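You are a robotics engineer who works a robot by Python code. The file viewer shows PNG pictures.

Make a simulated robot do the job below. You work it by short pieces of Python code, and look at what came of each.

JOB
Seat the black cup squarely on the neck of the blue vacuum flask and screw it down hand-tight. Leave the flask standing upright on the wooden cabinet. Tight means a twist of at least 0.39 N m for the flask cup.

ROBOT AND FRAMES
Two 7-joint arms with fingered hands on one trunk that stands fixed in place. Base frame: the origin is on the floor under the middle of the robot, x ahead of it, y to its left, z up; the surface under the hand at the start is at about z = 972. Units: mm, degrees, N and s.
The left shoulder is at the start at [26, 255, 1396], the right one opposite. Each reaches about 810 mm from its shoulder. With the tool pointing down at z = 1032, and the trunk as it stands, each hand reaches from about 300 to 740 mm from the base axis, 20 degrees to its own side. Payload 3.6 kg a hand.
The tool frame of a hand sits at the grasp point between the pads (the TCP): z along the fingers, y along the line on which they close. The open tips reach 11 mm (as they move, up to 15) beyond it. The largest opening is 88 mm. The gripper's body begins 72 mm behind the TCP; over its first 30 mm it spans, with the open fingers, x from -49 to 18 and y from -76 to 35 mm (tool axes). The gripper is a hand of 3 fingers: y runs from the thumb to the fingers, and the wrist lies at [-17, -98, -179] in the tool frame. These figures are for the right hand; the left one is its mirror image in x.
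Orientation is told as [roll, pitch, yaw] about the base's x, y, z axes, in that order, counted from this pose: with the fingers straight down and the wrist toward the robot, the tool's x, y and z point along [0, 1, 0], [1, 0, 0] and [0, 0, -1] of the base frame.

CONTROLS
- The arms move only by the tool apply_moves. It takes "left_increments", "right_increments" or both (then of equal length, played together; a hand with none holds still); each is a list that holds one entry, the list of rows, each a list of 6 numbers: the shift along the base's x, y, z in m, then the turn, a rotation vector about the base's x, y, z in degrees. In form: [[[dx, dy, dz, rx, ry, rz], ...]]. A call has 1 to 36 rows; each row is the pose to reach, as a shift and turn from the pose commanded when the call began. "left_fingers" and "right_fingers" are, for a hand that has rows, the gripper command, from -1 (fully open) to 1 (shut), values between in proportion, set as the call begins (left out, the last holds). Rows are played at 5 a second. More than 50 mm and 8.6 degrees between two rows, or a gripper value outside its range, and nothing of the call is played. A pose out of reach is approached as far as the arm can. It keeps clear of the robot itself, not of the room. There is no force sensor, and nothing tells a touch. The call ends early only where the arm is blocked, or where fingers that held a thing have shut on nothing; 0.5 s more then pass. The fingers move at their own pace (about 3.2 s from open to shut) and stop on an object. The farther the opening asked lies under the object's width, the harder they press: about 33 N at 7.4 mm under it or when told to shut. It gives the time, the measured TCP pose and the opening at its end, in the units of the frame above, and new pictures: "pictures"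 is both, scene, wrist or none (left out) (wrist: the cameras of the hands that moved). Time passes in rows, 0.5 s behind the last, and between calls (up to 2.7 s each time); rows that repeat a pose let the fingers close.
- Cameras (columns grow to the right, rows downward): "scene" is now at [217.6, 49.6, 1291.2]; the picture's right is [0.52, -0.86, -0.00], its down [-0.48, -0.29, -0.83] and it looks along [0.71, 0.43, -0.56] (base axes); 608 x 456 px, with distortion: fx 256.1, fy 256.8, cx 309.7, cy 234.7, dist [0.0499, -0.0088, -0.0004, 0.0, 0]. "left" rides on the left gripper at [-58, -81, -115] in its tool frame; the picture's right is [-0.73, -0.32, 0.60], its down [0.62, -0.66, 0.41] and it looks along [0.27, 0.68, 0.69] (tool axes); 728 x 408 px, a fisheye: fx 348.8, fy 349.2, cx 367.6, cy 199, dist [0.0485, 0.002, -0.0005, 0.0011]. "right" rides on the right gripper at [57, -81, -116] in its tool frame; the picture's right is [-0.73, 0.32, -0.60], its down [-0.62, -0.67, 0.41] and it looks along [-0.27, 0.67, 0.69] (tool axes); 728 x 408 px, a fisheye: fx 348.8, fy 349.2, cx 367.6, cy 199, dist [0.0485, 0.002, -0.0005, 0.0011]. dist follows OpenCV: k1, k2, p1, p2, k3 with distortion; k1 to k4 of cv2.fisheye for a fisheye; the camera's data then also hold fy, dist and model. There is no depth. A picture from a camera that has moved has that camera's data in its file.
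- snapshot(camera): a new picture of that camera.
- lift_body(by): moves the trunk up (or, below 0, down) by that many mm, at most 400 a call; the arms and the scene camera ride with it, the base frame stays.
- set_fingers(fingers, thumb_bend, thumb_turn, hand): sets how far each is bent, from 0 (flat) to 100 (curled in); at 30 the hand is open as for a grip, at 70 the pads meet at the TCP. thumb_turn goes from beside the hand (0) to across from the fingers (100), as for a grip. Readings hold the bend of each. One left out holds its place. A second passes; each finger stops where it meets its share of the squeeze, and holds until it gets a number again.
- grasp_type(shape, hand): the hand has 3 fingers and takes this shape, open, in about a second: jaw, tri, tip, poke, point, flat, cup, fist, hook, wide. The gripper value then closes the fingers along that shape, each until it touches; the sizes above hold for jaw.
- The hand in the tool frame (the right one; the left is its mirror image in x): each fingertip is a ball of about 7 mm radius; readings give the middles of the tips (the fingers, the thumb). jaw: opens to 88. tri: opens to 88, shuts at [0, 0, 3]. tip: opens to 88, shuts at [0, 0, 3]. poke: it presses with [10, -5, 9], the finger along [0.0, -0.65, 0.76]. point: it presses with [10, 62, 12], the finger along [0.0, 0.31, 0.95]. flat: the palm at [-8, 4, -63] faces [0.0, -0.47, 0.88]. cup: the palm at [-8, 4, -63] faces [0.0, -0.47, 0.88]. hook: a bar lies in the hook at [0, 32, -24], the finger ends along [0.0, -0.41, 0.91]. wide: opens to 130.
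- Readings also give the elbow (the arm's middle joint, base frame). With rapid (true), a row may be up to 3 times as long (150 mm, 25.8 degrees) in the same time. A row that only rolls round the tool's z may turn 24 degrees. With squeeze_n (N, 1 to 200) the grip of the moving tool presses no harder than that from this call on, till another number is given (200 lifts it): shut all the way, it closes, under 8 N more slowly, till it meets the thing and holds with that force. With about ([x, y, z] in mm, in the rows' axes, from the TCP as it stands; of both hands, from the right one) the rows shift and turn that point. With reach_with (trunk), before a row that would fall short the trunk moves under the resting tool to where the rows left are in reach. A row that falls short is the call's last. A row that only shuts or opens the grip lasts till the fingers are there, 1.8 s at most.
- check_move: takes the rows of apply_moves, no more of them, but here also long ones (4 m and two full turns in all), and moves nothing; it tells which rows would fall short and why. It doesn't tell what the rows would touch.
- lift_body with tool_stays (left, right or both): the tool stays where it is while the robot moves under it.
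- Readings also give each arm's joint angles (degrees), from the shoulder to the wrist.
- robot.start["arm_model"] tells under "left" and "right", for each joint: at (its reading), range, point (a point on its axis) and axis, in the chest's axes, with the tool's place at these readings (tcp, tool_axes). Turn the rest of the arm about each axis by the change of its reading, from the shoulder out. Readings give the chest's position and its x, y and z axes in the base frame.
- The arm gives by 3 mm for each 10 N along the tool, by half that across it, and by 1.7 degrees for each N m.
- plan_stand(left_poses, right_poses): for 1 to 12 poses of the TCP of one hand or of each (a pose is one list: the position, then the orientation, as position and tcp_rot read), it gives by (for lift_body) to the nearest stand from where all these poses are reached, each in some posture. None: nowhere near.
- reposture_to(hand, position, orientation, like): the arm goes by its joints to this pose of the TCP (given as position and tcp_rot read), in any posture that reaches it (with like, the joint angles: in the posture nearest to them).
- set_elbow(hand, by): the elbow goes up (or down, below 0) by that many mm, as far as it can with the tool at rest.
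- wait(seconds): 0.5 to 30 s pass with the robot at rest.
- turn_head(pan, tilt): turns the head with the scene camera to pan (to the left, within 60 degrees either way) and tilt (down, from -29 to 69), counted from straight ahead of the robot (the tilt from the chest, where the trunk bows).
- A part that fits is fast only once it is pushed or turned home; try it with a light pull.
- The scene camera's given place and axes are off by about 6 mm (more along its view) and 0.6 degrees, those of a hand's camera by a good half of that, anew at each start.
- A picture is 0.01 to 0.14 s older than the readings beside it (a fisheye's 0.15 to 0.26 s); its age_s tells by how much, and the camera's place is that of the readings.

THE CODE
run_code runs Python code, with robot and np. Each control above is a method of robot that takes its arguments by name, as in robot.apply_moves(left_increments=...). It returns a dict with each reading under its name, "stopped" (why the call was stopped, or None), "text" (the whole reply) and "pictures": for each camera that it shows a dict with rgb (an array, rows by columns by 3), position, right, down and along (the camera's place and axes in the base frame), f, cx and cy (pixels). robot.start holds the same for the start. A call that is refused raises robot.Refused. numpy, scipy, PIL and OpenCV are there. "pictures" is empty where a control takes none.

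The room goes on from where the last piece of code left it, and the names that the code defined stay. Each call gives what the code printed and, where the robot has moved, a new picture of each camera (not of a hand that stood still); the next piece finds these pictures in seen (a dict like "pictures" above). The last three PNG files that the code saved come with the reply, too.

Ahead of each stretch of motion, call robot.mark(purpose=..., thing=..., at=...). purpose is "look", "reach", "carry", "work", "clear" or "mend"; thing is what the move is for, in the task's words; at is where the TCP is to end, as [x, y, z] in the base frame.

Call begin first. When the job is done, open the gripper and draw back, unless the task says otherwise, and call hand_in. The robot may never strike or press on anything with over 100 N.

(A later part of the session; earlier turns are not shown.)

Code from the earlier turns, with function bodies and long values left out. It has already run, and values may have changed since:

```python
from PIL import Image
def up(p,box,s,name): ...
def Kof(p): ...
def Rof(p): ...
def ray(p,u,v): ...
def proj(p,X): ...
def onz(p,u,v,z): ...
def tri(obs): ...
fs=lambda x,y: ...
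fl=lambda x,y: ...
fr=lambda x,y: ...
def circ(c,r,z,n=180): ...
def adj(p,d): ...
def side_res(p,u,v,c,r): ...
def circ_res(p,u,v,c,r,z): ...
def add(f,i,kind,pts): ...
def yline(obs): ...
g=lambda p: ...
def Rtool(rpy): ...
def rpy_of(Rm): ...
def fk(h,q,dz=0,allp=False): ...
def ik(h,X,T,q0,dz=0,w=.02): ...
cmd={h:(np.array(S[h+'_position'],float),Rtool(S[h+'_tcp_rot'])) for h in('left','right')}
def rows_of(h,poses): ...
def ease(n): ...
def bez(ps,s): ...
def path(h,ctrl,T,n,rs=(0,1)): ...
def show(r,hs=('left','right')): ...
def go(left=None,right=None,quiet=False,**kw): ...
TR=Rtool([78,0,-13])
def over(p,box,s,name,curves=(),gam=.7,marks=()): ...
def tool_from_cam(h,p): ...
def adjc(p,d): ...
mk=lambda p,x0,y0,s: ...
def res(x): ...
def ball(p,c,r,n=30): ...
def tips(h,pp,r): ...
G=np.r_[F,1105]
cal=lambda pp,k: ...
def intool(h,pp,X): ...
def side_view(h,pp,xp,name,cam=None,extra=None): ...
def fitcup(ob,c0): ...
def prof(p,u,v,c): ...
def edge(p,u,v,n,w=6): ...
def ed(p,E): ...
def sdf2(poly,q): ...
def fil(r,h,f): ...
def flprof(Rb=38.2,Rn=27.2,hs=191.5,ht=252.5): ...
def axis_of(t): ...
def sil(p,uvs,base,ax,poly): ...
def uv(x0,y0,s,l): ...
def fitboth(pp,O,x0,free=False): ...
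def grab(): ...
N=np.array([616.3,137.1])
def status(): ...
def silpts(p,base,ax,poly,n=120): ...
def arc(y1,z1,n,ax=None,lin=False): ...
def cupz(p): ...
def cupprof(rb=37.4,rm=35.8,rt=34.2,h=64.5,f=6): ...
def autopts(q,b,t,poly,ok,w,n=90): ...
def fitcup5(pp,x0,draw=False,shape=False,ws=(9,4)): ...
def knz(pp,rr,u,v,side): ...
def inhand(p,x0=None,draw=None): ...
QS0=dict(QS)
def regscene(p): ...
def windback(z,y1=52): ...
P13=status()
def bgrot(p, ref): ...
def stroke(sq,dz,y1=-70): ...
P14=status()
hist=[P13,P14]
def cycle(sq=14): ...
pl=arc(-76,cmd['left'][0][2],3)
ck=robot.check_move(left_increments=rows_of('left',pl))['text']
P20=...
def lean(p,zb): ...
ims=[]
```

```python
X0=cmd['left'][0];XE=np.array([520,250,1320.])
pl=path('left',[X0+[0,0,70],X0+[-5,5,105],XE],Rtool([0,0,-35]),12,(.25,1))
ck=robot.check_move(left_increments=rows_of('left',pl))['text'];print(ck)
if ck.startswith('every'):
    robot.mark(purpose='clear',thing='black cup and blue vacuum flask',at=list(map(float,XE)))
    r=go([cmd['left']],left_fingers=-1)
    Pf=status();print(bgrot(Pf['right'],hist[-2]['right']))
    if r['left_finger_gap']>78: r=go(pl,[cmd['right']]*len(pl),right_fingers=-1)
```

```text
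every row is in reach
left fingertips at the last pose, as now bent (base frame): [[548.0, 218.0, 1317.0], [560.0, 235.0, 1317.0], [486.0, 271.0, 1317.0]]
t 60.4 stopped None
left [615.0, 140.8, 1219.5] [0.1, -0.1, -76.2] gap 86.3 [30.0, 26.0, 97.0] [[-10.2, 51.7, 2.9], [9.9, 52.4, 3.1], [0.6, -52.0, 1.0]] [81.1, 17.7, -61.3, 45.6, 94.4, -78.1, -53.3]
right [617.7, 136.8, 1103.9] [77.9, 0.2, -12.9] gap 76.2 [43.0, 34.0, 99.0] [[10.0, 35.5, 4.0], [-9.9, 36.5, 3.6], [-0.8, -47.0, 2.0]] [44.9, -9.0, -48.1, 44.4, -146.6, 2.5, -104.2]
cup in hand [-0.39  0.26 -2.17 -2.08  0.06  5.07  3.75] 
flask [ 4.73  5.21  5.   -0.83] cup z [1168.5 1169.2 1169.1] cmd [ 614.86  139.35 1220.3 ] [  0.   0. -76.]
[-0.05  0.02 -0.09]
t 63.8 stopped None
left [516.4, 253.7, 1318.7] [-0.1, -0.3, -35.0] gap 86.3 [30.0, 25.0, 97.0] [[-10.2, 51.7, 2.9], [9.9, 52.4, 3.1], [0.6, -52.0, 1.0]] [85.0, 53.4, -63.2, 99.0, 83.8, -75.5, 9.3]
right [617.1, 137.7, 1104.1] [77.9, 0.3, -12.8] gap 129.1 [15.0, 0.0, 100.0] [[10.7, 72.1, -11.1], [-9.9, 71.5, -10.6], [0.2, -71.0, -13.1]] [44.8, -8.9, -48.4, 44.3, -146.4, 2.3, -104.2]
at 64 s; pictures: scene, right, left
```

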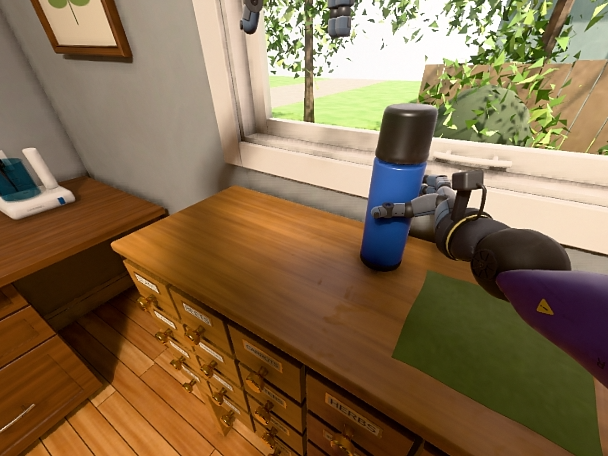

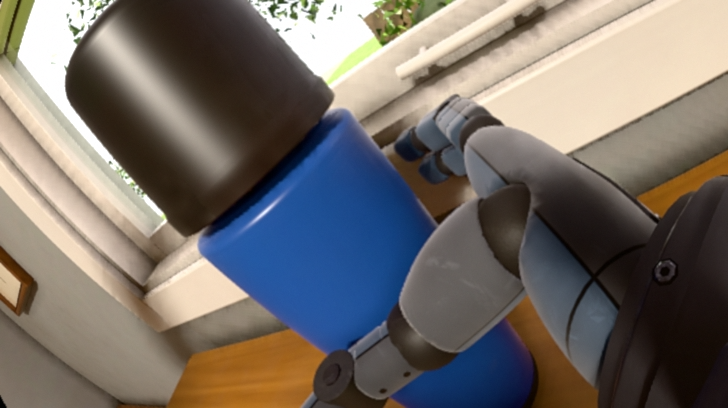

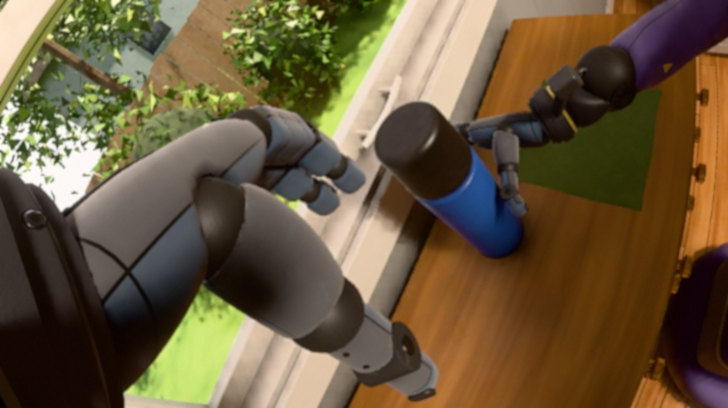

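```python
XE=G-TR[:,2]*140+[5,0,25]
pr=path('right',[G-TR[:,2]*90,XE],TR,9)
ck=robot.check_move(right_increments=rows_of('right',pr))['text'];print(ck)
if ck.startswith('every'):
    robot.mark(purpose='clear',thing='blue vacuum flask',at=list(map(float,XE)))
    r=go(None,pr)
```

```text
every row is in reach
right fingertips at the last pose, as now bent (base frame): [[659.0, -21.0, 1171.0], [658.0, -26.0, 1151.0], [519.0, 7.0, 1162.0]]
t 66.6 stopped None
left [517.2, 252.7, 1318.9] [-0.1, -0.3, -35.0] gap 86.3 [30.0, 25.0, 97.0] [[-10.2, 51.7, 2.9], [9.9, 52.4, 3.1], [0.6, -52.0, 1.0]] [85.1, 53.3, -63.2, 98.9, 83.9, -75.5, 9.3]
right [592.8, 2.7, 1159.3] [77.9, 0.2, -12.8] gap 129.1 [15.0, 0.0, 100.0] [[10.7, 72.1, -11.1], [-9.9, 71.5, -10.6], [0.2, -71.0, -13.1]] [36.4, 15.9, -44.0, 82.6, -145.1, 18.8, -97.3]
at 67 s; pictures: scene, right
```

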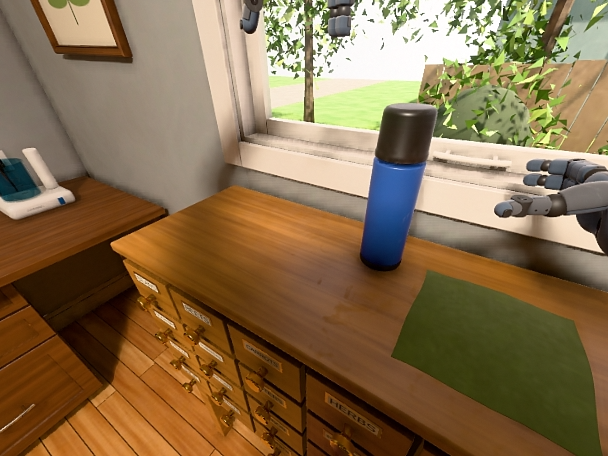

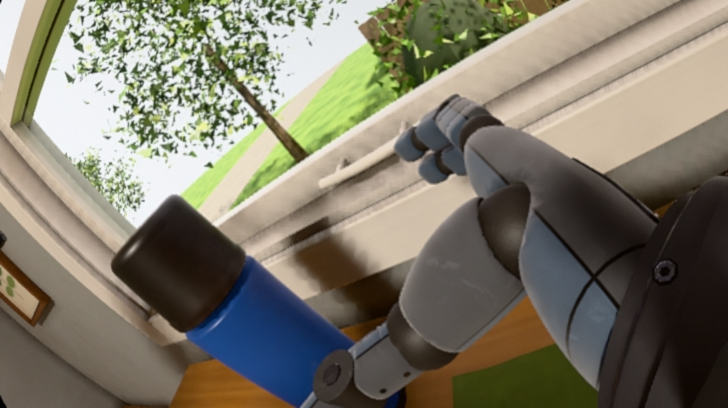

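Request:
hand_in()

```text
Handed in.
```

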